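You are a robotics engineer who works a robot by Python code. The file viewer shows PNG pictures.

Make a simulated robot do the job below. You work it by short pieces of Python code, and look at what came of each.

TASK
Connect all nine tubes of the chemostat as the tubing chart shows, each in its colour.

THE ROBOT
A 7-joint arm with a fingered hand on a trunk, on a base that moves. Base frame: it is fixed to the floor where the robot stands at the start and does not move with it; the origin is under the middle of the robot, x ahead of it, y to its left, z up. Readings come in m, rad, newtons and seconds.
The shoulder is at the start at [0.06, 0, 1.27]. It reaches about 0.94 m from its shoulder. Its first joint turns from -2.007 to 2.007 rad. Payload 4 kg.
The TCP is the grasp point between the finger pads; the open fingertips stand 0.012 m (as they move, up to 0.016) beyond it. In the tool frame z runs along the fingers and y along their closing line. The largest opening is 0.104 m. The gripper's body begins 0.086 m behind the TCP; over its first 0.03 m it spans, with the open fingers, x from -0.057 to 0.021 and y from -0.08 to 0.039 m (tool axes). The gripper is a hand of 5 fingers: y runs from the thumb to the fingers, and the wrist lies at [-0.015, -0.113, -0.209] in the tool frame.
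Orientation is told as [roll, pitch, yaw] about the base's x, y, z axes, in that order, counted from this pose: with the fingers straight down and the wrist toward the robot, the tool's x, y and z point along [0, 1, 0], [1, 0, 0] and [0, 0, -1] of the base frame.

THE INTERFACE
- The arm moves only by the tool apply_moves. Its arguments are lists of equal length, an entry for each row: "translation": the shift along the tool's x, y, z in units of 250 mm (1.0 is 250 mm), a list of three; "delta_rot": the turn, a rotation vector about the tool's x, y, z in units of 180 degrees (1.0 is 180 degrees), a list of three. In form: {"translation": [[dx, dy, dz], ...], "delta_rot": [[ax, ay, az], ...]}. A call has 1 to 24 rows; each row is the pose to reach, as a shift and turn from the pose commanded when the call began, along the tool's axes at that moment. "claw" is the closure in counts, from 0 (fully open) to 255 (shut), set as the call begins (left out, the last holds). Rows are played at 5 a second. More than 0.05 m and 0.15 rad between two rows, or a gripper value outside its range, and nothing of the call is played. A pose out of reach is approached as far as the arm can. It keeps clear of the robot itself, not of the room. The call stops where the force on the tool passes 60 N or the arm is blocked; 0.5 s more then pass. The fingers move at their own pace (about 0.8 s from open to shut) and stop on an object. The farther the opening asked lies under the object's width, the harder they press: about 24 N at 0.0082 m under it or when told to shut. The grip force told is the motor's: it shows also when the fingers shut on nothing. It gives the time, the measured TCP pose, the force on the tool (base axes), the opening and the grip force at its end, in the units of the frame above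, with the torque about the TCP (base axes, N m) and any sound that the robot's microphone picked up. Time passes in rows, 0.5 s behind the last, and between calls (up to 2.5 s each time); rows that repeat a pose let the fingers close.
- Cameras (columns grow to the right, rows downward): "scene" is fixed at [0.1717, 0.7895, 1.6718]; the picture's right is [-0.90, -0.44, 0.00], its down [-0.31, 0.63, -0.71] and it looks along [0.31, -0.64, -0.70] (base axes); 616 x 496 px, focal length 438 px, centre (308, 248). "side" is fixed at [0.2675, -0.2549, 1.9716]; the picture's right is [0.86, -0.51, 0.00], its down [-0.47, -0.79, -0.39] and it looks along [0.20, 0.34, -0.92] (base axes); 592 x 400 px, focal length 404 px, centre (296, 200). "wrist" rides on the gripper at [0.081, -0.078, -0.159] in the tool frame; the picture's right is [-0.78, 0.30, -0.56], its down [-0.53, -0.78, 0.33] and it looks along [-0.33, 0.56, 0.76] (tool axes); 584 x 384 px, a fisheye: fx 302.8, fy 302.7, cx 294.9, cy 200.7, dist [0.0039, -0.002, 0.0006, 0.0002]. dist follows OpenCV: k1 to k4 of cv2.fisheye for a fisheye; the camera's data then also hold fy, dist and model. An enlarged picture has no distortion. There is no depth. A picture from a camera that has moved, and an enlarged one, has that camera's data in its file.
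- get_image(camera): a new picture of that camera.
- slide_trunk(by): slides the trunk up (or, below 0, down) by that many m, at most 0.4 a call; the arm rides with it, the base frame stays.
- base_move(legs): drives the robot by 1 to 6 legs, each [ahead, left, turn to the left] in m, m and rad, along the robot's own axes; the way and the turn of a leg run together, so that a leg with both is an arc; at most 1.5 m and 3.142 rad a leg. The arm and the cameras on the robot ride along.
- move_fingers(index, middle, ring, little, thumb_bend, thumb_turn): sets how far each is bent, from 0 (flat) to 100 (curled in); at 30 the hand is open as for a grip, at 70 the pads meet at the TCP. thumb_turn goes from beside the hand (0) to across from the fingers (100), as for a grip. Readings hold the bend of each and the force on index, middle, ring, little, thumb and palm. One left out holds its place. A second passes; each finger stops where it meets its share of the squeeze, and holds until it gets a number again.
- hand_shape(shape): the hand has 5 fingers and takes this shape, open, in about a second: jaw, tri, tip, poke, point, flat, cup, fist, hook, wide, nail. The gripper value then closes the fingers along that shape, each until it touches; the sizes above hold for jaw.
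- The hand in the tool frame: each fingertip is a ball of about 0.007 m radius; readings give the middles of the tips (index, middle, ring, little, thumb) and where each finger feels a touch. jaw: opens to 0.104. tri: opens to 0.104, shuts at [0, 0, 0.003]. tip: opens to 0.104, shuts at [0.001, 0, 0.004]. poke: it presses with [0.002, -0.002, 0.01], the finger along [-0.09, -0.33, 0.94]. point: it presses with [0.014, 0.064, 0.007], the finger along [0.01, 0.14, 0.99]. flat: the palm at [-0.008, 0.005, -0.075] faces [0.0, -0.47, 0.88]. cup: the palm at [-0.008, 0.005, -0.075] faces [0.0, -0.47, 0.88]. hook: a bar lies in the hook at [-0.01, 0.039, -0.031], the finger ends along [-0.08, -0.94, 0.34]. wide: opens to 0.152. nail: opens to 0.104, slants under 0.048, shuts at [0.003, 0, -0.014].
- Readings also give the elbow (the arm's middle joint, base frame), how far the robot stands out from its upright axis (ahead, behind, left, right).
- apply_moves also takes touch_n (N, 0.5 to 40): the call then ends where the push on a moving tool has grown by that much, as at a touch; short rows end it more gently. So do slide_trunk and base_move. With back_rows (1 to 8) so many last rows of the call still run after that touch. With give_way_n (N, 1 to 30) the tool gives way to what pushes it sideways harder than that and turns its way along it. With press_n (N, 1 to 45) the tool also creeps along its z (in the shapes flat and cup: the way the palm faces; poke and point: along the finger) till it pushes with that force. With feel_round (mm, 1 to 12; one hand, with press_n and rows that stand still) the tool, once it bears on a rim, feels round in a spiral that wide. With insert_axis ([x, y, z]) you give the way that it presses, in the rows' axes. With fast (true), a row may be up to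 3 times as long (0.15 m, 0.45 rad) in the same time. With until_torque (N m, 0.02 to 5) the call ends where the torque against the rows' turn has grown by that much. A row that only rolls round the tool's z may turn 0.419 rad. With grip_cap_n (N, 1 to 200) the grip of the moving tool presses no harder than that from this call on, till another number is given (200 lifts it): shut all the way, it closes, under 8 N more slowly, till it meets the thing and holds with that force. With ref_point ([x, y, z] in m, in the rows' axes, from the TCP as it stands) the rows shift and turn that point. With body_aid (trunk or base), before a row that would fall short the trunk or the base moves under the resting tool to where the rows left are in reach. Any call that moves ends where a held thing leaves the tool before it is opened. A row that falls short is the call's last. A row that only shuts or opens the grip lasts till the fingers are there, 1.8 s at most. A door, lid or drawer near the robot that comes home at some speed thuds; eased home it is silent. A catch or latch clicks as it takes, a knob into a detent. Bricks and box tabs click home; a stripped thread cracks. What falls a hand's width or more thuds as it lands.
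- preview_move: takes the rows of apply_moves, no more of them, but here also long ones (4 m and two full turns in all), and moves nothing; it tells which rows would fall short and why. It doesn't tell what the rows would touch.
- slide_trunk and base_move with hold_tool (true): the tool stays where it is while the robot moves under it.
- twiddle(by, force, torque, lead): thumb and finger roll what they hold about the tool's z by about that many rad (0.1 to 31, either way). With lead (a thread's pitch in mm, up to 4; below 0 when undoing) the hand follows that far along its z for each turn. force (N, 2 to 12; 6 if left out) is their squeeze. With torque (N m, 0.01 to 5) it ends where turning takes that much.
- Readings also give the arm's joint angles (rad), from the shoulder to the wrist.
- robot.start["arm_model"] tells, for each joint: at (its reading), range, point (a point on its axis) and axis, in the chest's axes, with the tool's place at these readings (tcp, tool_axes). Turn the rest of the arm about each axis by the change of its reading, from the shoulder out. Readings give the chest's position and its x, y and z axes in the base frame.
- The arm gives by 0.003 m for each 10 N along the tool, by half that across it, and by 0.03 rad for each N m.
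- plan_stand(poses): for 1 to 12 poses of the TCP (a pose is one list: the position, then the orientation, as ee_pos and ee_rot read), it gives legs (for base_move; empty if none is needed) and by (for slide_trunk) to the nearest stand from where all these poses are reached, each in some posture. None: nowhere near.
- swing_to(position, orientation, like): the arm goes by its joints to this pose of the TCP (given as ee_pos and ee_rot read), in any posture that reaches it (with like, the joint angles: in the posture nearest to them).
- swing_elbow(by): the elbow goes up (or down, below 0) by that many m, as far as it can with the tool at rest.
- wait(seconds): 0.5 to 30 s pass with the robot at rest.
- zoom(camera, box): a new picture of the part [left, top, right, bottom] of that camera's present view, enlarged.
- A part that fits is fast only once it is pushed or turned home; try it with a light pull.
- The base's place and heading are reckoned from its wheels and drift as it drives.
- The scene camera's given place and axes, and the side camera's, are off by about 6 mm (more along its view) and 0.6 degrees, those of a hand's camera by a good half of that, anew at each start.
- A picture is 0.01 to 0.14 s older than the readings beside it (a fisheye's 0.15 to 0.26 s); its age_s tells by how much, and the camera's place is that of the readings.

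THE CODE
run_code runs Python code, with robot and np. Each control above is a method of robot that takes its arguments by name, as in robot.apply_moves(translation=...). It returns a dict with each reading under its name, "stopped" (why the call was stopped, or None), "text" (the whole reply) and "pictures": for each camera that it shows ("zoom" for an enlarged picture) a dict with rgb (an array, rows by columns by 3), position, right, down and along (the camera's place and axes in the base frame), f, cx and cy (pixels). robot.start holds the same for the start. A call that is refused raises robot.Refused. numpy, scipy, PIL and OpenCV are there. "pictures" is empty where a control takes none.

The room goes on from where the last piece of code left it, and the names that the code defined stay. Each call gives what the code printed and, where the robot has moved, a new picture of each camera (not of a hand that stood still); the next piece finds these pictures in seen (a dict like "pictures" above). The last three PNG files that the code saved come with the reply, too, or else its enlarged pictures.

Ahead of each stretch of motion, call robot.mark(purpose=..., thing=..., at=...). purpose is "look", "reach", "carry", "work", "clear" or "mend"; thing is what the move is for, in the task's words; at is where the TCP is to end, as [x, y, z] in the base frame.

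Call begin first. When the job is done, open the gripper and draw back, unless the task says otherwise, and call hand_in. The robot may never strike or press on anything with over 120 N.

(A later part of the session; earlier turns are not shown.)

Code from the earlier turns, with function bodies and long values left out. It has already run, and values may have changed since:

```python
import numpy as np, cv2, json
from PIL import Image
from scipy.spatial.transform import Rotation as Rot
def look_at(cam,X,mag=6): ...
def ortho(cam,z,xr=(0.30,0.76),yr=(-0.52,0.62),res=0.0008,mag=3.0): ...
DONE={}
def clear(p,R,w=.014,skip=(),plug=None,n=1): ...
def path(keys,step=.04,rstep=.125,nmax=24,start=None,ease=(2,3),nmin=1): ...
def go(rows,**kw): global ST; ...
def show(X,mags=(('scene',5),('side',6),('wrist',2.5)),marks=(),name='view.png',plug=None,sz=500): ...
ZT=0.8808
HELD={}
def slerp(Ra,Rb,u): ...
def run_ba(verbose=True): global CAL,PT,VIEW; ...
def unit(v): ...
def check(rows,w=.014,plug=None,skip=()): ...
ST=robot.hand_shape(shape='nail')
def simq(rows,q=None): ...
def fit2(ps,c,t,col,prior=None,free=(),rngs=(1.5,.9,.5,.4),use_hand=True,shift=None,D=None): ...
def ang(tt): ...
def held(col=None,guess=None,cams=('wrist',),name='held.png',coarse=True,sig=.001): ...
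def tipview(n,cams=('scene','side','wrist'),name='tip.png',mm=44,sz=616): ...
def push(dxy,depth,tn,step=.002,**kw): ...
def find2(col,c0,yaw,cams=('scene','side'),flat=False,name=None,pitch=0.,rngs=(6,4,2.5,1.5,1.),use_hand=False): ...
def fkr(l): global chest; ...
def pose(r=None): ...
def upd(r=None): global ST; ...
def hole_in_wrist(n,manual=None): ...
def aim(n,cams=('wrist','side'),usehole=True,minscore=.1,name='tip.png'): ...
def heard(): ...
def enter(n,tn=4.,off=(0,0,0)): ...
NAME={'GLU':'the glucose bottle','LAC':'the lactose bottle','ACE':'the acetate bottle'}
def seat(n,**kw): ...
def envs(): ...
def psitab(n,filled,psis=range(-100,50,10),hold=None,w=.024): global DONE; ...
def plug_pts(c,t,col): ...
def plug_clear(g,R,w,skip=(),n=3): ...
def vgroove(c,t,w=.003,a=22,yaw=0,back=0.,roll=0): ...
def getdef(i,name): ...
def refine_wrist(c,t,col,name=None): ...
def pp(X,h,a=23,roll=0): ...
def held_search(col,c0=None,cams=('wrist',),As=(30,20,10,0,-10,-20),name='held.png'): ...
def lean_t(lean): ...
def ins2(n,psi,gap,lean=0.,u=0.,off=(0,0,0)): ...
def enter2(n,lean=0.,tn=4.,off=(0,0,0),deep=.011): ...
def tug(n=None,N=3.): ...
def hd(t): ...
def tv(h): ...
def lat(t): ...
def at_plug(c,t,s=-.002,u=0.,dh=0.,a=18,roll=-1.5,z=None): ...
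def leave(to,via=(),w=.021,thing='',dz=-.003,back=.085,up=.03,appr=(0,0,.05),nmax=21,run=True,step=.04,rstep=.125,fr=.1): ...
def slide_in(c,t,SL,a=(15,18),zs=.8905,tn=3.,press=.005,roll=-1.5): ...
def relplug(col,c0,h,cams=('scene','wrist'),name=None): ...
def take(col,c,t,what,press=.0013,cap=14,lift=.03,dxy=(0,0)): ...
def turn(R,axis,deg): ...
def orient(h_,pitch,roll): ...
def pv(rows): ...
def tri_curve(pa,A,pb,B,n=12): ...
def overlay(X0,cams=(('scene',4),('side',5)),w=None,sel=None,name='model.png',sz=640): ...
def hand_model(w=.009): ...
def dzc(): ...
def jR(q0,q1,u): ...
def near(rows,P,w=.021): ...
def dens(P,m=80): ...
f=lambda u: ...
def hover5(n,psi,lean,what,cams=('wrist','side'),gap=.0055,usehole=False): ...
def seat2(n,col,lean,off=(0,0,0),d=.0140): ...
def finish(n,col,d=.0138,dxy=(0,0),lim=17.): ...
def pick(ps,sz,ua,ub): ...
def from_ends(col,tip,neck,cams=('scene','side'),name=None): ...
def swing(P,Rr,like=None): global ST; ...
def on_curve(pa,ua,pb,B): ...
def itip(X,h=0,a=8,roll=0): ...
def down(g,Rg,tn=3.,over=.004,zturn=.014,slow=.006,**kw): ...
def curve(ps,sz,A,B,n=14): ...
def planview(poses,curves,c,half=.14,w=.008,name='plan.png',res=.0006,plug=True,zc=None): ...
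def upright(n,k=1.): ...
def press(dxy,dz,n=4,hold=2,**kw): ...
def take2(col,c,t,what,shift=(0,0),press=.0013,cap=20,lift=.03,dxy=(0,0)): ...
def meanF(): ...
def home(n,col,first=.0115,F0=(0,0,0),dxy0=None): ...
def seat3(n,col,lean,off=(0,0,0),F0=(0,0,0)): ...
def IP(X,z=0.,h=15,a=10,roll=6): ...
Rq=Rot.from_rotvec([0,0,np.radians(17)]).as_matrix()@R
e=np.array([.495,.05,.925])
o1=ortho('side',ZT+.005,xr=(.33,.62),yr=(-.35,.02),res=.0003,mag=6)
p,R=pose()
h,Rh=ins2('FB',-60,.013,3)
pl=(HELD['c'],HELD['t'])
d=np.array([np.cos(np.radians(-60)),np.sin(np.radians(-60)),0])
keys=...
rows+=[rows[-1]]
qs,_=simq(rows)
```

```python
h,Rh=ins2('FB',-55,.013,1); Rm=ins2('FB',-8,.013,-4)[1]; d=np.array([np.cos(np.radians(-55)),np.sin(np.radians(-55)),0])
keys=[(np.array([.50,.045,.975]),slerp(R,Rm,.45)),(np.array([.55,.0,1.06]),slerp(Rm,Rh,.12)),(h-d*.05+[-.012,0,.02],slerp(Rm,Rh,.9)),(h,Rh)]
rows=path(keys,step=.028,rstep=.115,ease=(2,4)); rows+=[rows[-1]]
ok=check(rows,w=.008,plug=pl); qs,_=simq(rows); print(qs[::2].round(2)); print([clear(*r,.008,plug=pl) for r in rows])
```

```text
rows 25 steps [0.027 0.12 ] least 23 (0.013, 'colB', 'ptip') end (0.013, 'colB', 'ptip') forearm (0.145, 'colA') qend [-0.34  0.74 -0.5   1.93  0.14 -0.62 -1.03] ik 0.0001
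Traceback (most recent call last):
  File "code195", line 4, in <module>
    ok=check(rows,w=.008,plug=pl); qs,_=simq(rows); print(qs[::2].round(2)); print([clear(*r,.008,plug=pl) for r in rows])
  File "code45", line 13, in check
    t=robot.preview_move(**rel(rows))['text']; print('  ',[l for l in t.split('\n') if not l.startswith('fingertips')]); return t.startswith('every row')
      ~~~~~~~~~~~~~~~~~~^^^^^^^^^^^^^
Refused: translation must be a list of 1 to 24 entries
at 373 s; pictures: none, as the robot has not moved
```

```python
rows=path(keys,step=.03,rstep=.125,ease=(2,3),nmax=23); rows+=[rows[-1]]
ok=check(rows,w=.008,plug=pl); qs,_=simq(rows); print(qs[::2].round(2)); print([clear(*r,.008,plug=pl)[:2] for r in rows])
```

```text
rows 24 steps [0.029 0.123] least 22 (0.013, 'colB', 'ptip') end (0.013, 'colB', 'ptip') forearm (0.145, 'colA') qend [-0.34  0.74 -0.5   1.93  0.14 -0.62 -1.03] ik 0.0001
   ['every row is in reach']
[[ 0.24  0.67  0.12  2.19 -0.77 -0.5   0.73]
 [ 0.13  0.62  0.03  2.22 -0.68 -0.56  0.52]
 [ 0.02  0.58 -0.06  2.26 -0.59 -0.64  0.27]
 [-0.06  0.56 -0.14  2.3  -0.54 -0.72  0.04]
 [-0.12  0.54 -0.2   2.33 -0.53 -0.81 -0.18]
 [-0.16  0.53 -0.26  2.34 -0.55 -0.9  -0.39]
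 [-0.17  0.53 -0.32  2.34 -0.6  -0.98 -0.58]
 [-0.19  0.53 -0.38  2.32 -0.64 -1.04 -0.78]
 [-0.26  0.54 -0.42  2.25 -0.43 -0.95 -0.94]
 [-0.34  0.59 -0.45  2.15 -0.1  -0.78 -1.01]
 [-0.36  0.69 -0.49  1.99  0.11 -0.65 -1.04]
 [-0.34  0.74 -0.5   1.93  0.14 -0.62 -1.03]]
[(0.0398, 'pump'), (0.0387, 'pump'), (0.039, 'pump'), (0.0416, 'pump'), (0.046, 'pump'), (0.0501, 'pump'), (0.0533, 'pump'), (0.0562, 'pump'), (0.0594, 'pump'), (0.063, 'pump'), (0.0669, 'pump'), (0.071, 'pump'), (0.0754, 'pump'), (0.0803, 'pump'), (0.0836, 'colA'), (0.068, 'colA'), (0.0525, 'colA'), (0.0427, 'colA'), (0.034, 'colA'), (0.0273, 'colA'), (0.0197, 'colB'), (0.0153, 'colB'), (0.013, 'colB'), (0.013, 'colB')]
at 373 s; pictures: scene, wrist, side
```

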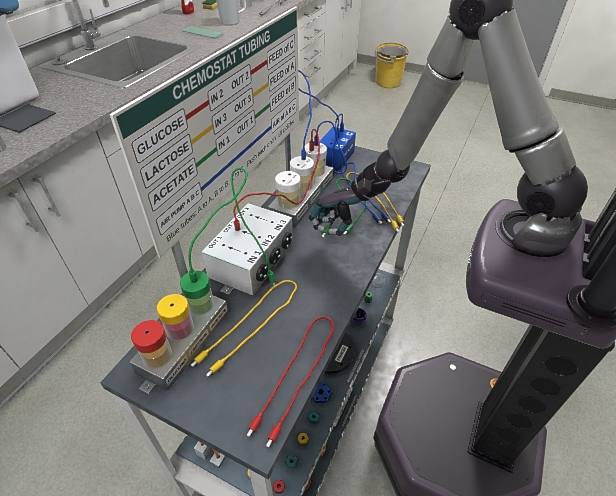

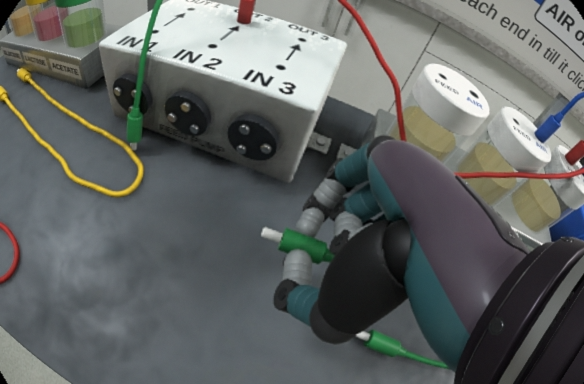

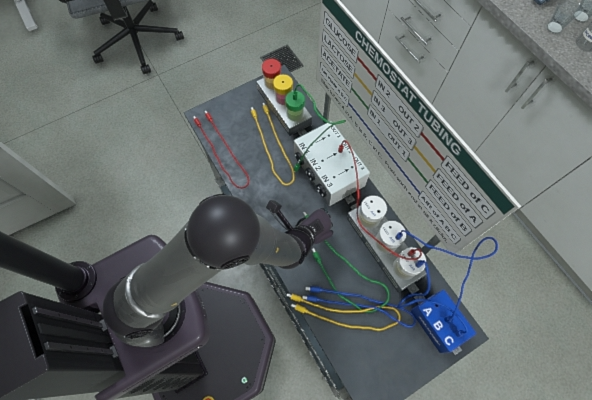

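```python
robot.mark(purpose='carry',thing='green tube end to FEED of column B',at=h.tolist()); go(rows)
held_search('G',name=None); e=aim('FB',cams=('wrist','side'),usehole=False)
ps=show(np.array([.55,-.15,.95]),mags=(('scene',3),('side',2.2)),sz=560)
```

```text
t 378.9 stop None pos [0.6561, -0.1061, 1.0377] F [0.3, -0.3, -0.5] T [0.0, -0.02, 0.0] w 0.0068 grip 9.5 ff [8.3, 0.0, 0.0, 0.0, 8.6, 0.2]
  q [-0.354, 0.754, -0.511, 1.925, 0.133, -0.621, -1.011] elbow [0.286, 0.0815, 1.4318] trunk [-0.754, 0.236] tips [0.0035, 0.0099, -0.0125] [0.0032, -0.013, -0.0151]
  > touch: [[0.0041, 0.0058, -0.0135], -, -, -, [0.0025, -0.0064, -0.015]]
  > joints allow a turn about the tool's z of: [5.585, -3.665]
  > stops so far: 1
  off [ 1.1496 -0.607  -1.8065] [-0.14  0.2  -0.08]
held [  3.4  -1.1 -12.1] a,side (np.float64(5.7), np.float64(3.3)) pinch at -0.2 miss [ 0.2  0.4 -2.7] inl 68 75 shift [[-0.0, 0.0]] | world tip [ 0.644  -0.0894  1.0169] tilt [-9.7 17.3]
held [  4.4  -2.4 -14.2] a,side (np.float64(25.6), np.float64(14.1)) pinch at -0.7 miss [-0.4  1.9 -0.3] inl 51 62 shift [[-0.0, 0.0]] | world tip [ 0.6502 -0.0925  1.016 ] tilt [10.2  7.7]
all views: moved [ 2.7 -1.6 -0.1] points [70, 27] inl 84 97 shift [[0.0, -0.3], [-0.1, 0.1]]
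tip to port mm [  1.2  -5.4 -12. ] tilt [-9.  17.5]
at 388 s; pictures: scene, wrist, side, tip.png, view.png
```

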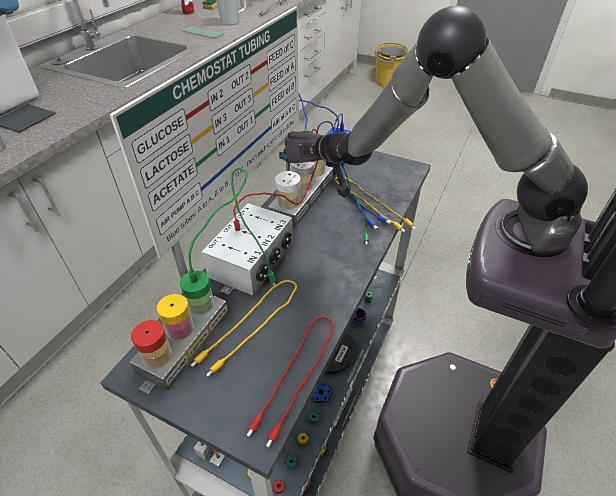

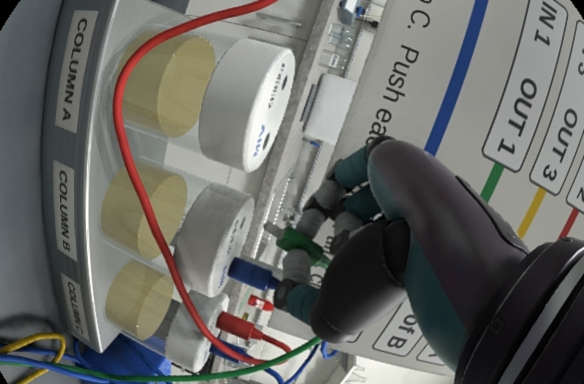

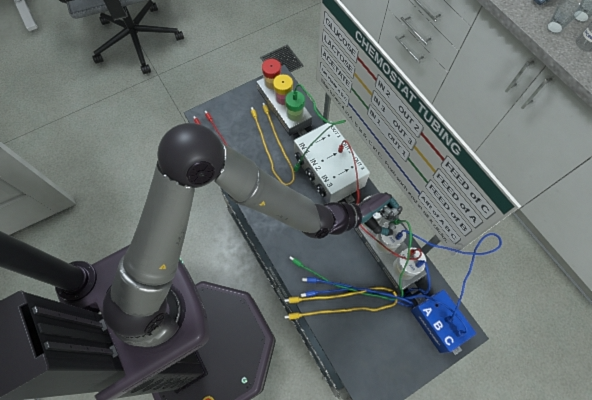

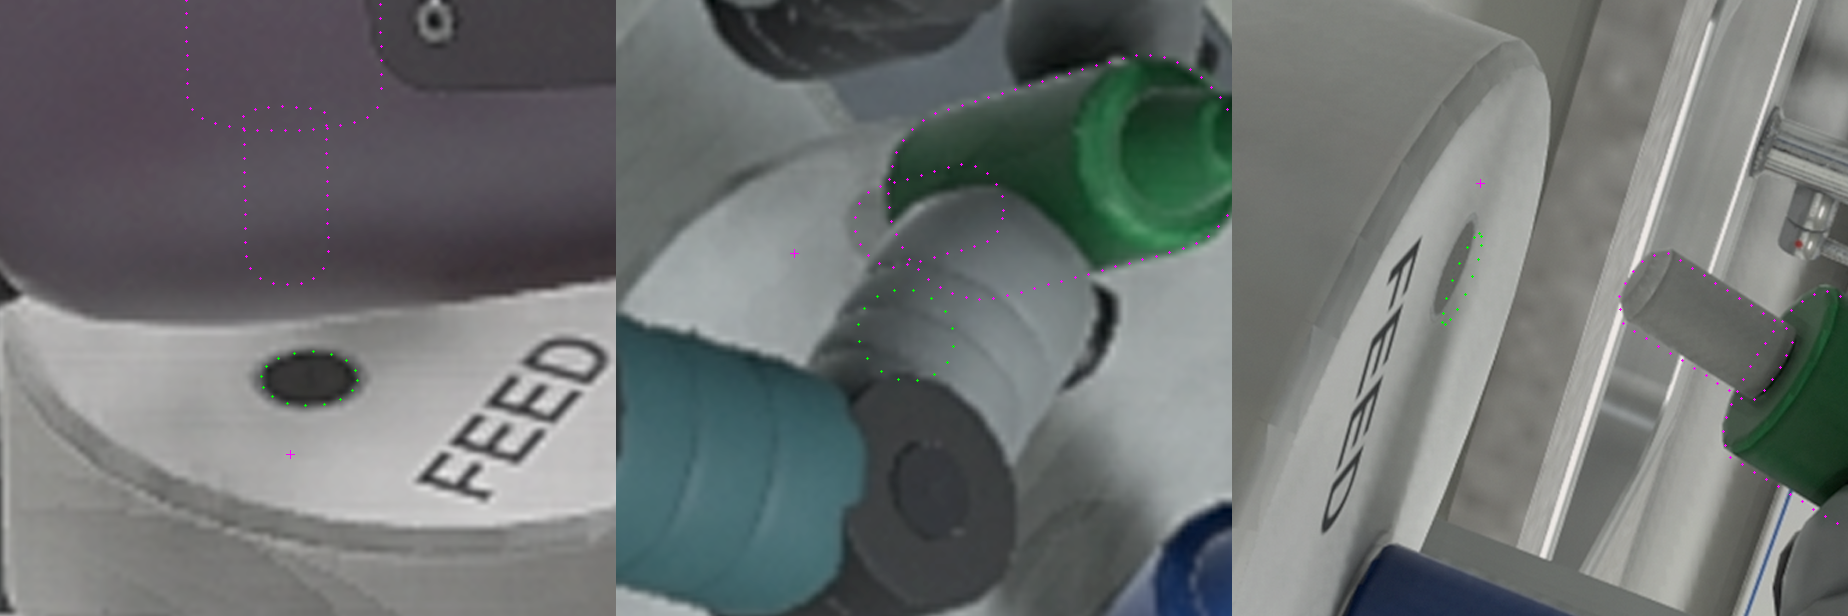

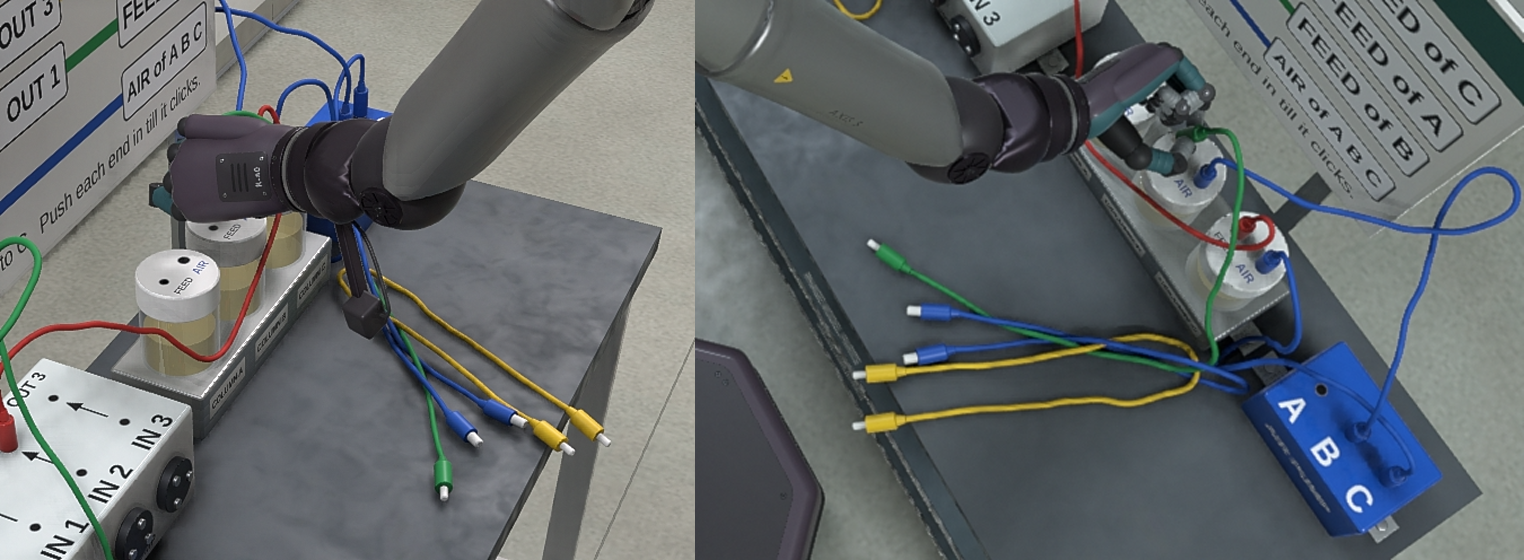

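```python
print(ang(HELD['t']),HELD['c'])
for ps_ in(-45,-55,-65):
    for ln in(3,7): print(ps_,ln,clear(*ins2('FB',ps_,-.013,ln,1),.008,n=3))
def aim2(n,cams=('wrist','side'),name='tip.png',rngs=(4,2.5,1.5,.9,.6)):
    "search the held plug in the wrist picture, then refine it with the standing cameras"
    upd(); held_search(HELD['col'],name=None,As=(30,22,14,6,-2,-10)); p,R=pose(); c,t=p+R@HELD['c'],R@HELD['t']; c0=c.copy(); t0=t.copy()
    ps=[look_at(k,c+.005*t,6 if k!='wrist' else 5) for k in cams]
    c,t,i=fit2(ps,c,t,HELD['col'],prior=lambda c,t:np.r_[(c-c0)/.0012,(t-t0)/.05],shift=[.8 if k=='wrist' else .2 for k in cams],rngs=rngs[1:])
    print('all views: moved',((c-c0)*1000).round(1),'points',[sum(len(x) for x in e[0]) for e in i['E']],'inl',i['inl'],i['n'],'shift',i['sh'].round(1).tolist())
    HELD.update(c=R.T@(c-p),t=R.T@t); tip=c+.025*t; e=PT[n]-tip; print('a,side',ang(HELD['t']),'tip to port mm',(e*1000).round(1),'tilt',np.degrees(t[:2]).round(1)); tipview(n,name=name); return e
def hover6(n,psi,lean,what,gap=.006,cams=('wrist','side')):
    p,R=pose(); h,Rh=ins2(n,psi,gap,lean); pl=(HELD['c'],HELD['t']); print('seated',clear(*ins2(n,psi,-.013,lean,1),.021,n=3))
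    rows=path([(np.r_[h[:2],(p[2]+h[2])/2+.002],slerp(R,Rh,.7)),(h,Rh)],step=.007,rstep=.075,ease=(1,2)); rows+=[rows[-1]]
    if check(rows,w=.008,plug=pl):
        robot.mark(purpose='carry',thing=what,at=h.tolist()); go(rows)
        if ST['width']>.004: return aim2(n,cams=cams)
```

```text
(np.float64(6.0), np.float64(4.0)) [ 0.0032 -0.0011 -0.0116]
-45 3 [(0.0027, 'colA', 'iPIP'), (0.0044, 'colB', 'itip'), (0.0134, 'plugAB', 'ttip')]
-45 7 [(0.004, 'colA', 'iDIP'), (0.0047, 'colB', 'itip'), (0.0132, 'plugAB', 'ttip')]
-55 3 [(0.0028, 'colA', 'iPIP'), (0.0043, 'colB', 'itip'), (0.0158, 'plugAB', 'ttip')]
-55 7 [(0.0044, 'colA', 'iPIP'), (0.0045, 'colB', 'itip'), (0.0157, 'plugAB', 'ttip')]
-65 3 [(0.0033, 'colA', 'iPIP'), (0.0041, 'colB', 'itip'), (0.0177, 'plugAB', 'ttip')]
-65 7 [(0.0043, 'colB', 'itip'), (0.0054, 'colA', 'iPIP'), (0.0176, 'plugAB', 'ttip')]
at 388 s; pictures: none, as the robot has not moved
```

```python
e=hover6('FB',-55,6,'green tube end to FEED of column B',gap=.005)
```

```text
seated [(0.0039, 'colA', 'iPIP'), (0.0046, 'colB', 'itip'), (0.0146, 'plugAB', 'ttip')]
rows 6 steps [0.001 0.071] least 4 (0.005, 'colB', 'ptip') end (0.005, 'colB', 'ptip') forearm (0.126, 'colA') qend [-0.48  0.91 -0.6   1.94  0.31 -0.84 -1.16] ik 0.0
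   ['every row is in reach']
t 391.9 stop None pos [0.6557, -0.1051, 1.0342] F [-0.8, -0.1, -0.4] T [0.03, -0.02, -0.01] w 0.0069 grip 8.9 ff [8.1, 0.1, 0.1, 0.1, 8.1, 0.1]
  q [-0.48, 0.901, -0.604, 1.948, 0.309, -0.843, -1.166] elbow [0.3, 0.1266, 1.3886] trunk [-0.754, 0.236] tips [0.0035, 0.0099, -0.0125] [0.0032, -0.013, -0.0151]
  > touch: [[0.0045, 0.0048, -0.0141], -, -, -, [0.0031, -0.0078, -0.0153]]
  > joints allow a turn about the tool's z of: [5.411, -3.84]
  > stops so far: 1
  off [ 0.1076  0.7239 -0.6695] [-0.04  0.09 -0.01]
held [  3.6  -1.  -11.9] a,side (np.float64(-1.6), np.float64(2.1)) pinch at 0.3 miss [-0.1  0.3 -2.9] inl 55 63 shift [[-0.0, 0.0]] | world tip [ 0.6428 -0.0916  1.0098] tilt [-9.3  9.9]
all views: moved [ 0.3 -0.5  0.2] points [59, 19] inl 70 78 shift [[0.1, -0.3], [0.1, 0.0]]
a,side (np.float64(-0.2), np.float64(3.1)) tip to port mm [ 2.1 -2.8 -5. ] tilt [-7.8  9.3]
at 395 s; pictures: scene, wrist, side, tip.png
```

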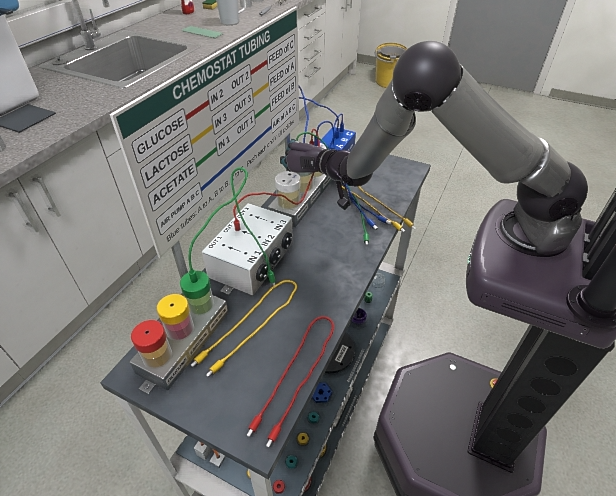

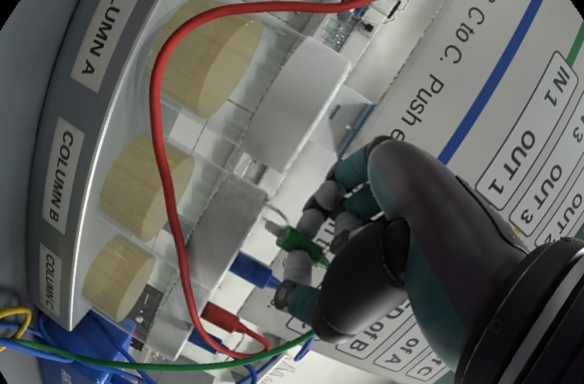

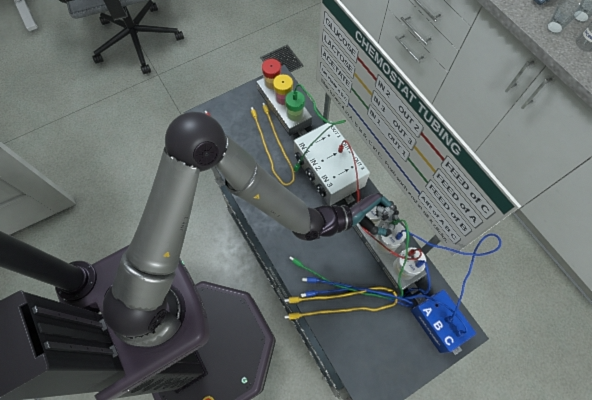

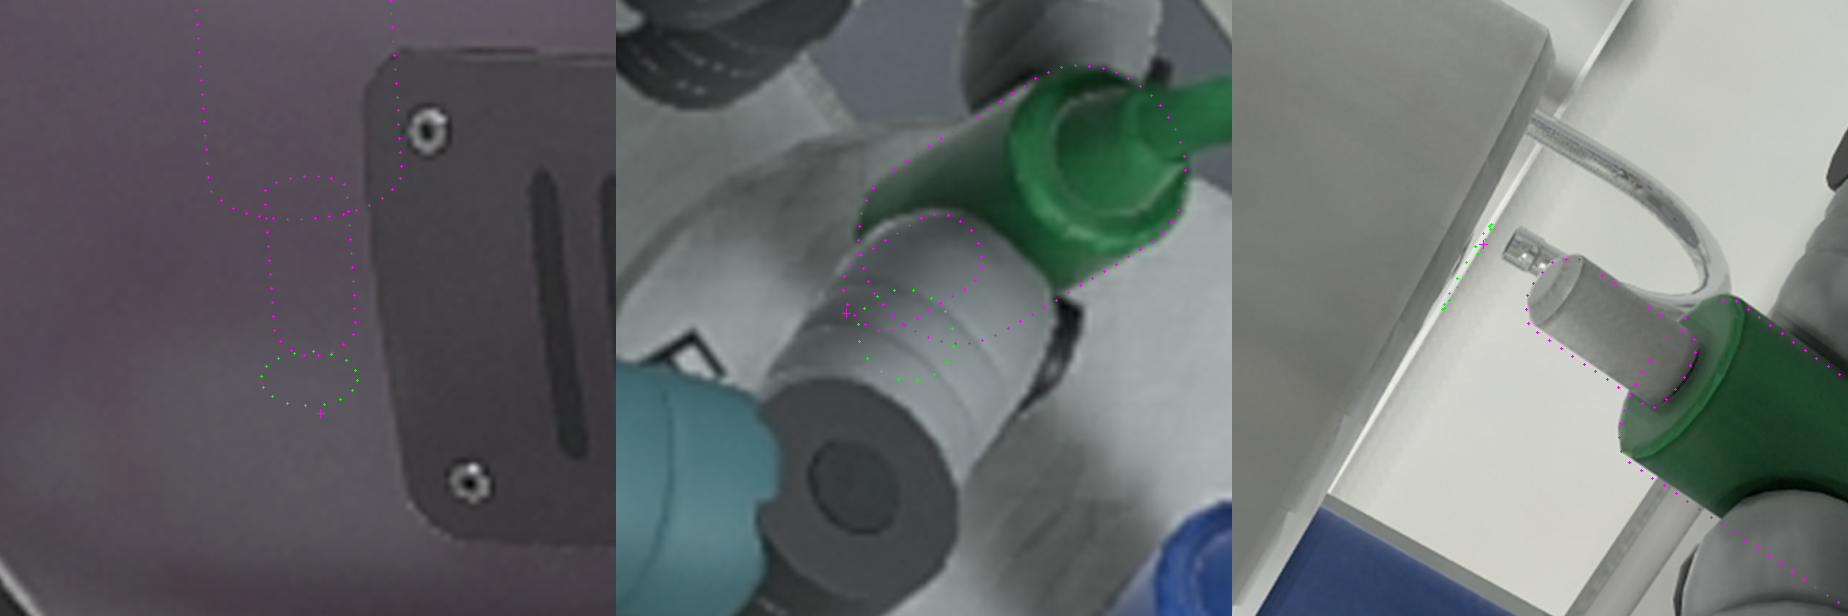

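```python
HELD['t']=unit(HELD['t']+np.array([0,0,-.008]))
ok=seat3('FB','G',12)
```

```text
t 397.1 stop stopped in row 8: the force on the tool changed by as much as was asked; the commanded pose now lies on the row's line, as far along as the tool got pos [0.6558, -0.104, 1.0285] F [0.8, -1.6, -0.4] T [-0.03, -0.03, 0.0] w 0.0061 grip 13.1 ff [11.2, 0.0, 0.0, 0.1, 10.7, 0.0]
  q [-0.478, 0.932, -0.597, 1.946, 0.33, -0.887, -1.155] elbow [0.3103, 0.1285, 1.3832] trunk [-0.755, 0.235] tips [0.0041, 0.0085, -0.014] [0.003, -0.0117, -0.0151]
  > touch: [[0.0036, 0.0051, -0.0141], -, -, -, [0.0031, -0.0082, -0.0155]]
  > joints allow a turn about the tool's z of: [5.411, -3.84]
  > stops so far: 1
  > stopped in row 8: the force on the tool changed by as much as was asked; the commanded pose now lies on the row's line, as far along as the tool got
  off [ 1.674  -1.0355  8.9235] [-0.02 -0.07  0.03]
depth mm 1.4
at 397 s; pictures: scene, wrist, side, tip.png
```

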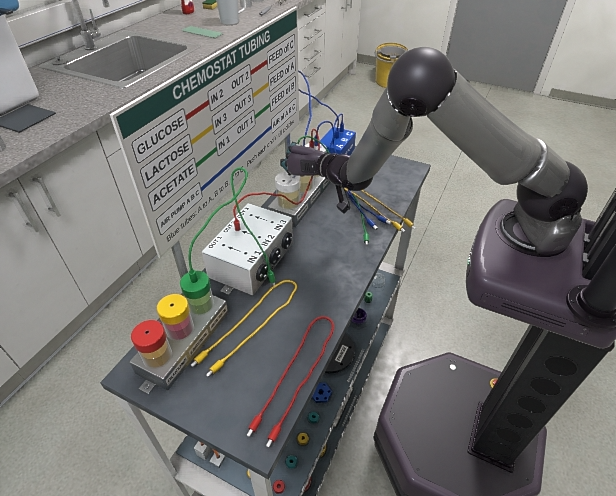

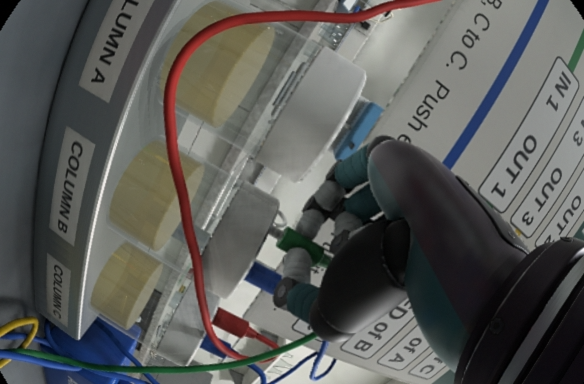

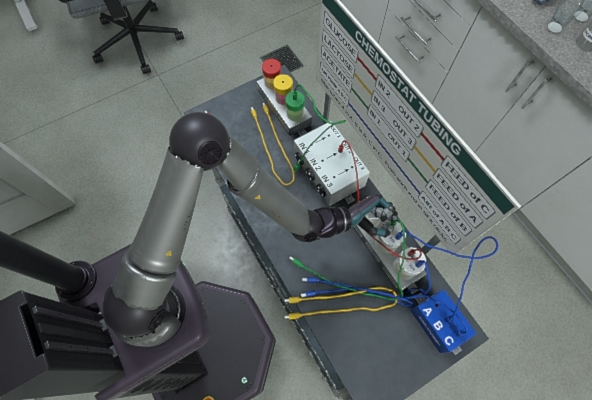

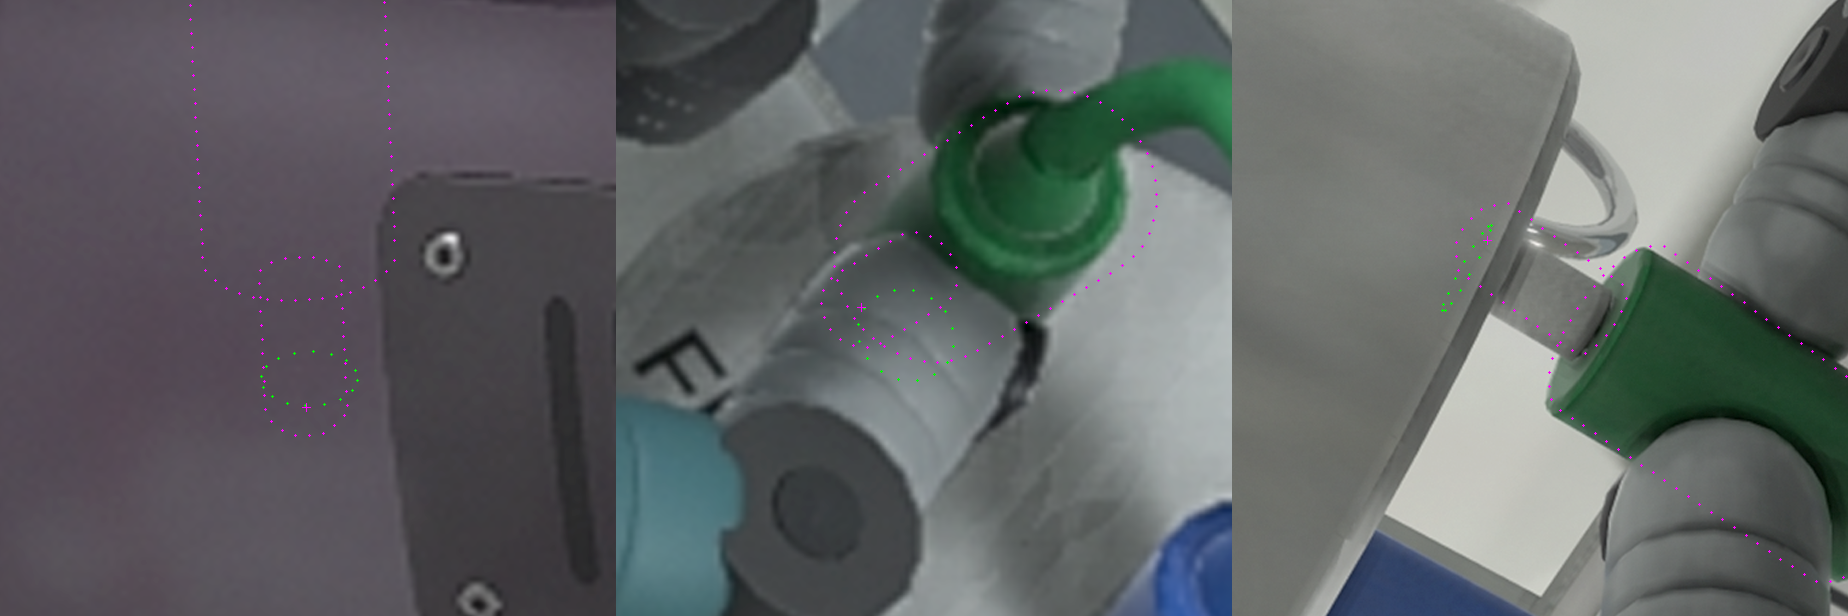

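```python
e=aim2('FB'); print(ST['contact_force'])
```

```text
held [  3.7  -1.8 -12.8] a,side (np.float64(9.8), np.float64(4.6)) pinch at -0.4 miss [ 0.2  0.8 -1.8] inl 48 54 shift [[-0.0, 0.0]] | world tip [ 0.6458 -0.094   1.0029] tilt [0.4 2.1]
all views: moved [-0.1 -1.3  0.1] points [56, 10] inl 50 66 shift [[0.6, -1.0], [0.2, 0.1]]
a,side (np.float64(9.2), np.float64(4.4)) tip to port mm [ 0.3 -0.1  1.9] tilt [-0.2  2.5]
[0.8, -1.6, -0.4]
at 397 s; pictures: tip.png
```

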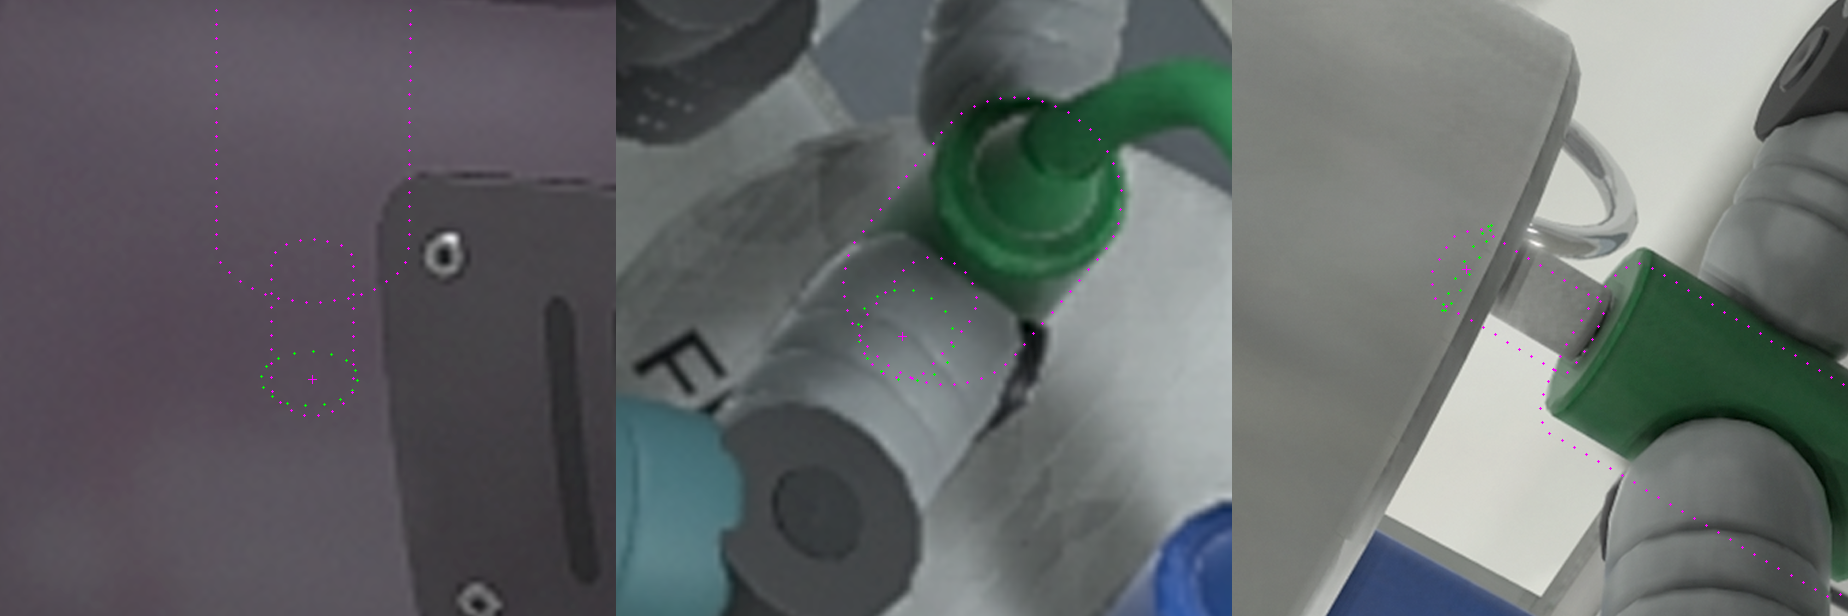

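```python
robot.mark(purpose='work',thing='push the tube end into FEED of column B',at=(pose()[0]-[0,0,.01]).tolist())
push((0,.0006),.009,6.)
p,R=pose(); dep=PT['FB'][2]-(p+R@(HELD['c']+.025*HELD['t']))[2]; print(dep)
if dep>.0045: ok=home('FB','G',first=float(np.clip(.0205-dep,.007,.015)))
else: tipview('FB')
```

```text
t 399.0 stop stopped in row 5: the force on the tool changed by as much as was asked; the commanded pose now lies on the row's line, as far along as the tool got pos [0.6537, -0.1035, 1.0214] F [2.3, 0.2, 1.5] T [0.04, 0.0, 0.02] w 0.006 grip 20.0 ff [18.4, 0.0, 0.0, 0.0, 16.8, 0.0]
  q [-0.478, 0.949, -0.592, 1.944, 0.339, -0.899, -1.152] elbow [0.3138, 0.1317, 1.3767] trunk [-0.755, 0.235] tips [0.0041, 0.0085, -0.014] [0.0038, -0.0112, -0.0144]
  > touch: [[0.0045, 0.0048, -0.0134], -, -, -, [0.0038, -0.0076, -0.0148]]
  > joints allow a turn about the tool's z of: [5.411, -3.84]
  > stops so far: 1
  > stopped in row 5: the force on the tool changed by as much as was asked; the commanded pose now lies on the row's line, as far along as the tool got
  off [-1.1783 -0.458   2.0137] [ 0.02  0.01 -0.05]
  sank 7.0
0.008833008045822544
t 400.7 stop None pos [0.6559, -0.1041, 1.0167] F [-1.2, -0.3, 13.9] T [0.18, 0.11, 0.03] w 0.0054 grip 22.5 ff [19.2, 0.1, 0.0, 0.1, 21.5, 0.1]
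  q [-0.471, 0.974, -0.585, 1.929, 0.347, -0.909, -1.147] elbow [0.3161, 0.131, 1.3731] trunk [-0.755, 0.235] tips [0.0041, 0.0085, -0.014] [0.0022, -0.0109, -0.0152]
  > mean force: [-1.48, -0.75, 12.55]
  > touch: [[0.0039, 0.005, -0.0125], -, -, -, [0.0031, -0.008, -0.0143]]
  > joints allow a turn about the tool's z of: [5.411, -3.84]
  > heard: snap
  > stops so far: 1
  off [ 0.5482 -0.9324  6.0773] [ 0.04 -0.26 -0.07]
  sank 5.8 ['heard: snap']
t 402.0 stop None pos [0.6539, -0.1036, 1.0211] F [0.3, -2.7, -8.1] T [-0.16, -0.04, 0.02] w 0.0051 grip 22.4 ff [16.7, 0.0, 0.0, 0.0, 19.4, 0.0]
  q [-0.48, 0.953, -0.593, 1.943, 0.34, -0.897, -1.154] elbow [0.3118, 0.1326, 1.3778] trunk [-0.755, 0.235] tips [0.0041, 0.0075, -0.0131] [0.0053, -0.0119, -0.0153]
  > touch: [[0.0039, 0.0055, -0.0135], -, -, -, [0.0061, -0.0077, -0.0135]]
  > joints allow a turn about the tool's z of: [5.411, -3.84]
  > stops so far: 1
  off [-1.2647 -0.3515 -6.9979] [-0.24  0.41 -0.05]
pull N -8.1
snapped True {'PC': 'B', 'AC': 'B', 'FC': 'R', 'ACE': 'G', 'AB': 'B', 'PB': 'B', 'OUT2': 'R', 'FB': 'G'}
at 402 s; pictures: scene, wrist, side, tip.png
```

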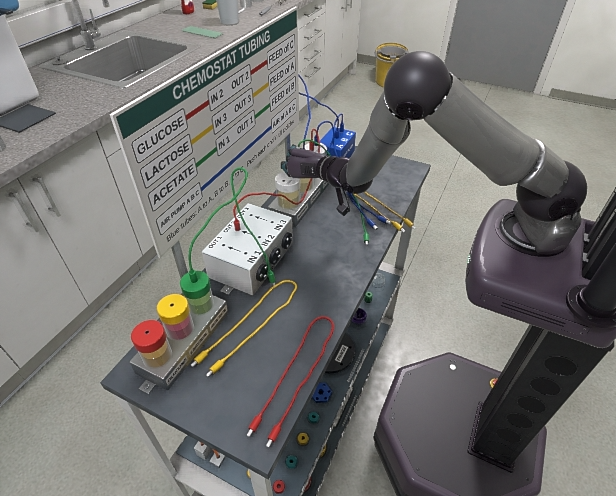

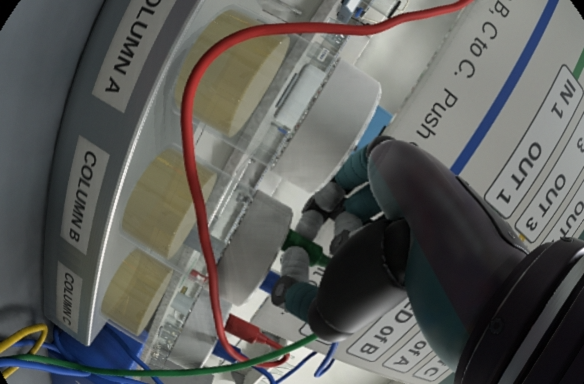

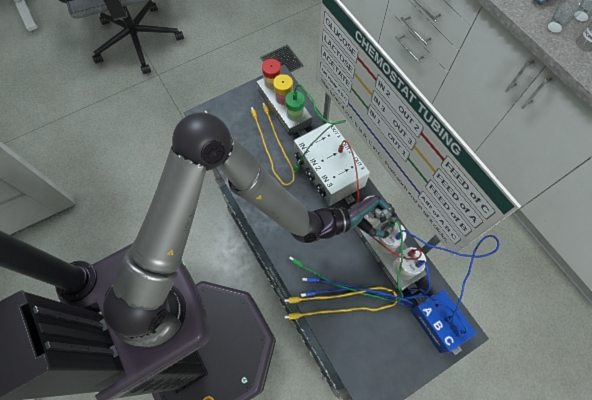

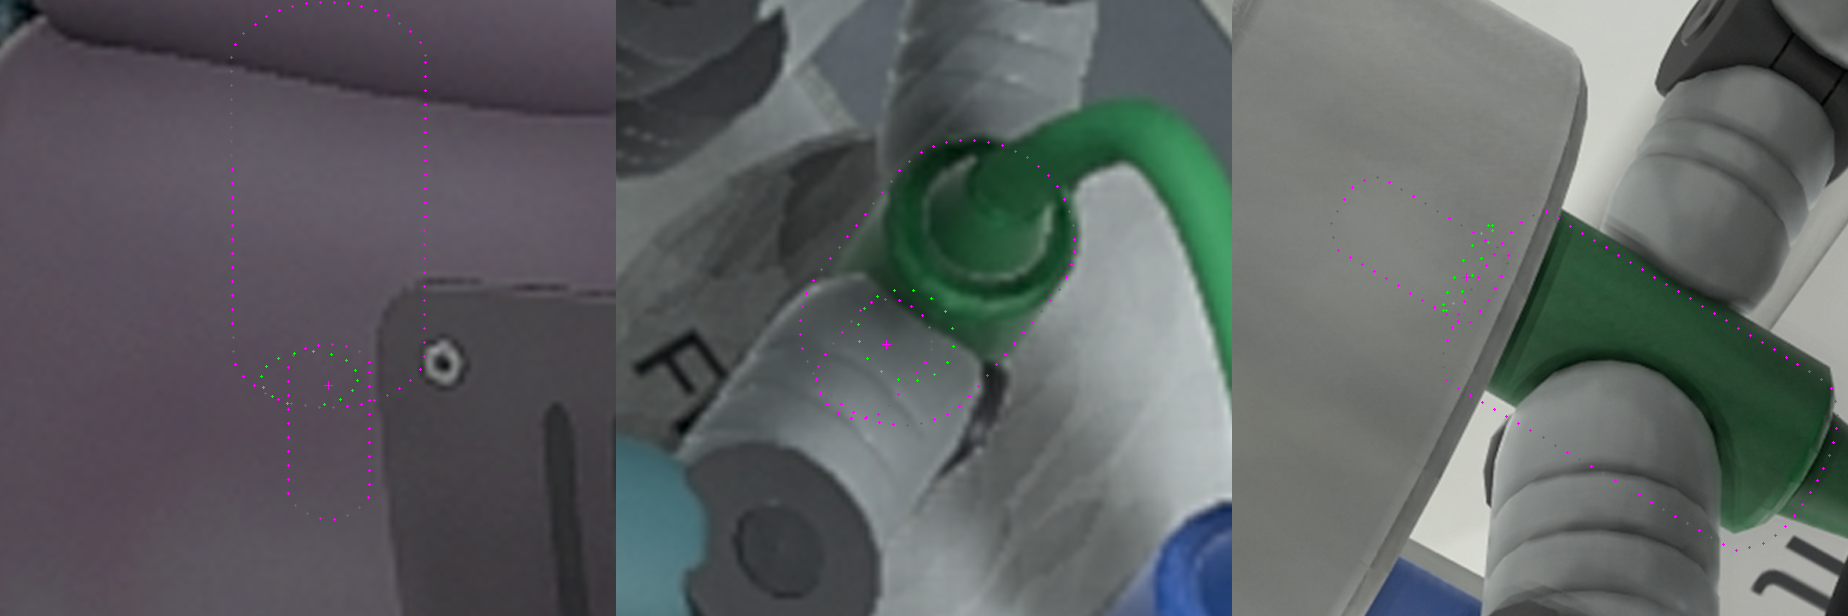

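```python
def tug(n=None,N=3.):
    F=meanF()[2]; up=max(F,0)/2000+.0022; p,R=pose(); k=4
    if n: robot.mark(purpose='work',thing='light pull on the tube end in '+NAME[n],at=(p+[0,0,.001]).tolist())
    go([(p+[0,0,up*(i+1)/k],R) for i in range(k)]); F=ST['contact_force'][2]
    if F>-1.3:
        p,R=pose(); go([(p+[0,0,.001],R),(p+[0,0,.002],R)]); F=ST['contact_force'][2]
    return F
o1=ortho('side',ZT+.005,xr=(.30,.66),yr=(-.33,.02),res=.00035,mag=6); o2=ortho('scene',ZT+.005,xr=(.30,.66),yr=(-.33,.02),res=.0007,mag=6)
Image.fromarray(o1).save('o.png')
ps=show(np.array([.58,-.23,.92]),mags=(('scene',6),('side',6),('wrist',2.2)),sz=480)
```

```text
at 402 s; pictures: o.png, view.png
```

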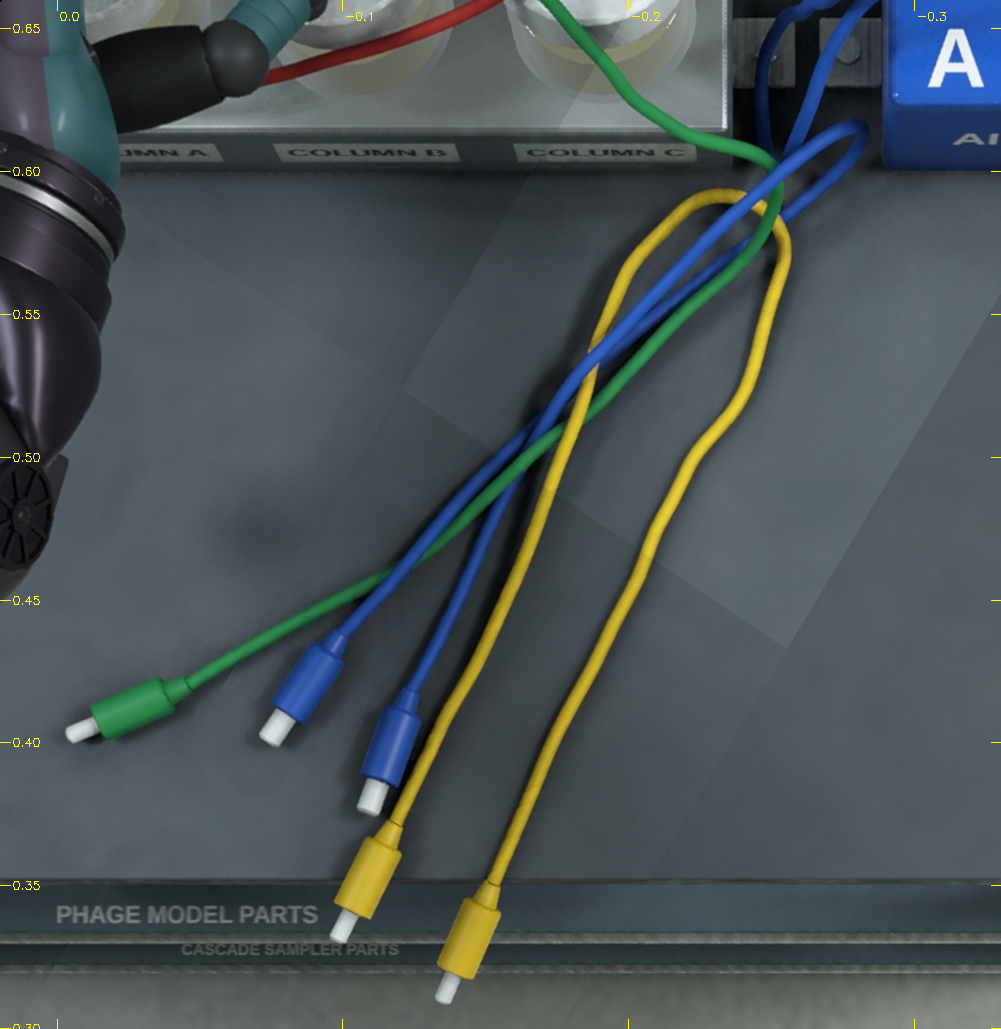

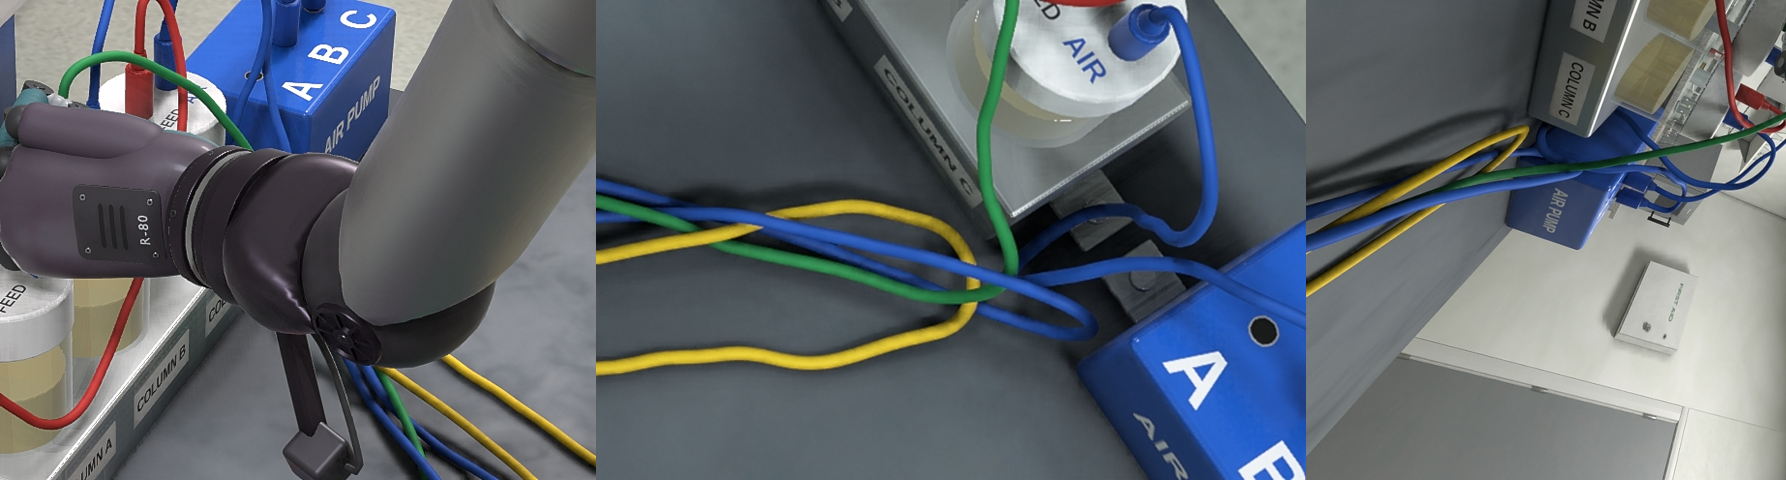

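```python
cGa,tGa=find2('G',(.412,-.027),-25,name='f.png'); cBb,tBb=find2('B',(.420,-.087),-58,name='f2.png'); cBa,tBa=find2('B',(.398,-.117),-73)
print(robot.start['arm_model'][3] if isinstance(robot.start['arm_model'],list) else {k:(v if k!='joints' else None) for k,v in robot.start['arm_model'].items()})
```

```text
plug [ 0.4121 -0.0268  0.8872] yaw -23.4 pitch 0.5 inl 99 102
plug [ 0.4207 -0.0879  0.8876] yaw -55.6 pitch 0.0 inl 99 115
plug [ 0.3986 -0.1171  0.8884] yaw -71.0 pitch 4.7 inl 80 99
{'at': [-1.76453, 0.65904, -0.49498, 1.59034, -0.4468, 0.87022, 1.65824], 'range': [[-1.95477, 1.95477], [-0.31416, 2.70526], [-2.56563, 2.56563], [0.03491, 2.6529], [-2.86234, 2.86234], [-2.00713, 2.00713], [-3.00197, 3.00197]], 'point': [[0.0599, -0.0027, -0.0999], [0.0598, -0.0029, 0.0001], [0.0475, 0.06, 0.0833], [0.0185, 0.2067, 0.2773], [0.056, 0.2922, 0.2154], [0.1356, 0.474, 0.0839], [0.1777, 0.4742, 0.028]], 'axis': [[0.0001, 0.0023, -1.0], [-0.9813, -0.1925, -0.0006], [-0.118, 0.5991, 0.792], [-0.9358, 0.1998, -0.2905], [0.3345, 0.7635, -0.5525], [-0.7957, -0.0853, -0.5996], [0.6016, 0.0029, -0.7988]], 'slides': [False, False, False, False, False, False, False], 'tcp': [0.249, 0.4897, -0.1253], 'tool_axes': [[-0.0001, 1.0, 0.0035], [1.0, 0.0001, -0.0002], [-0.0002, 0.0035, -1.0]]}
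at 402 s; pictures: f.png, f2.png
```

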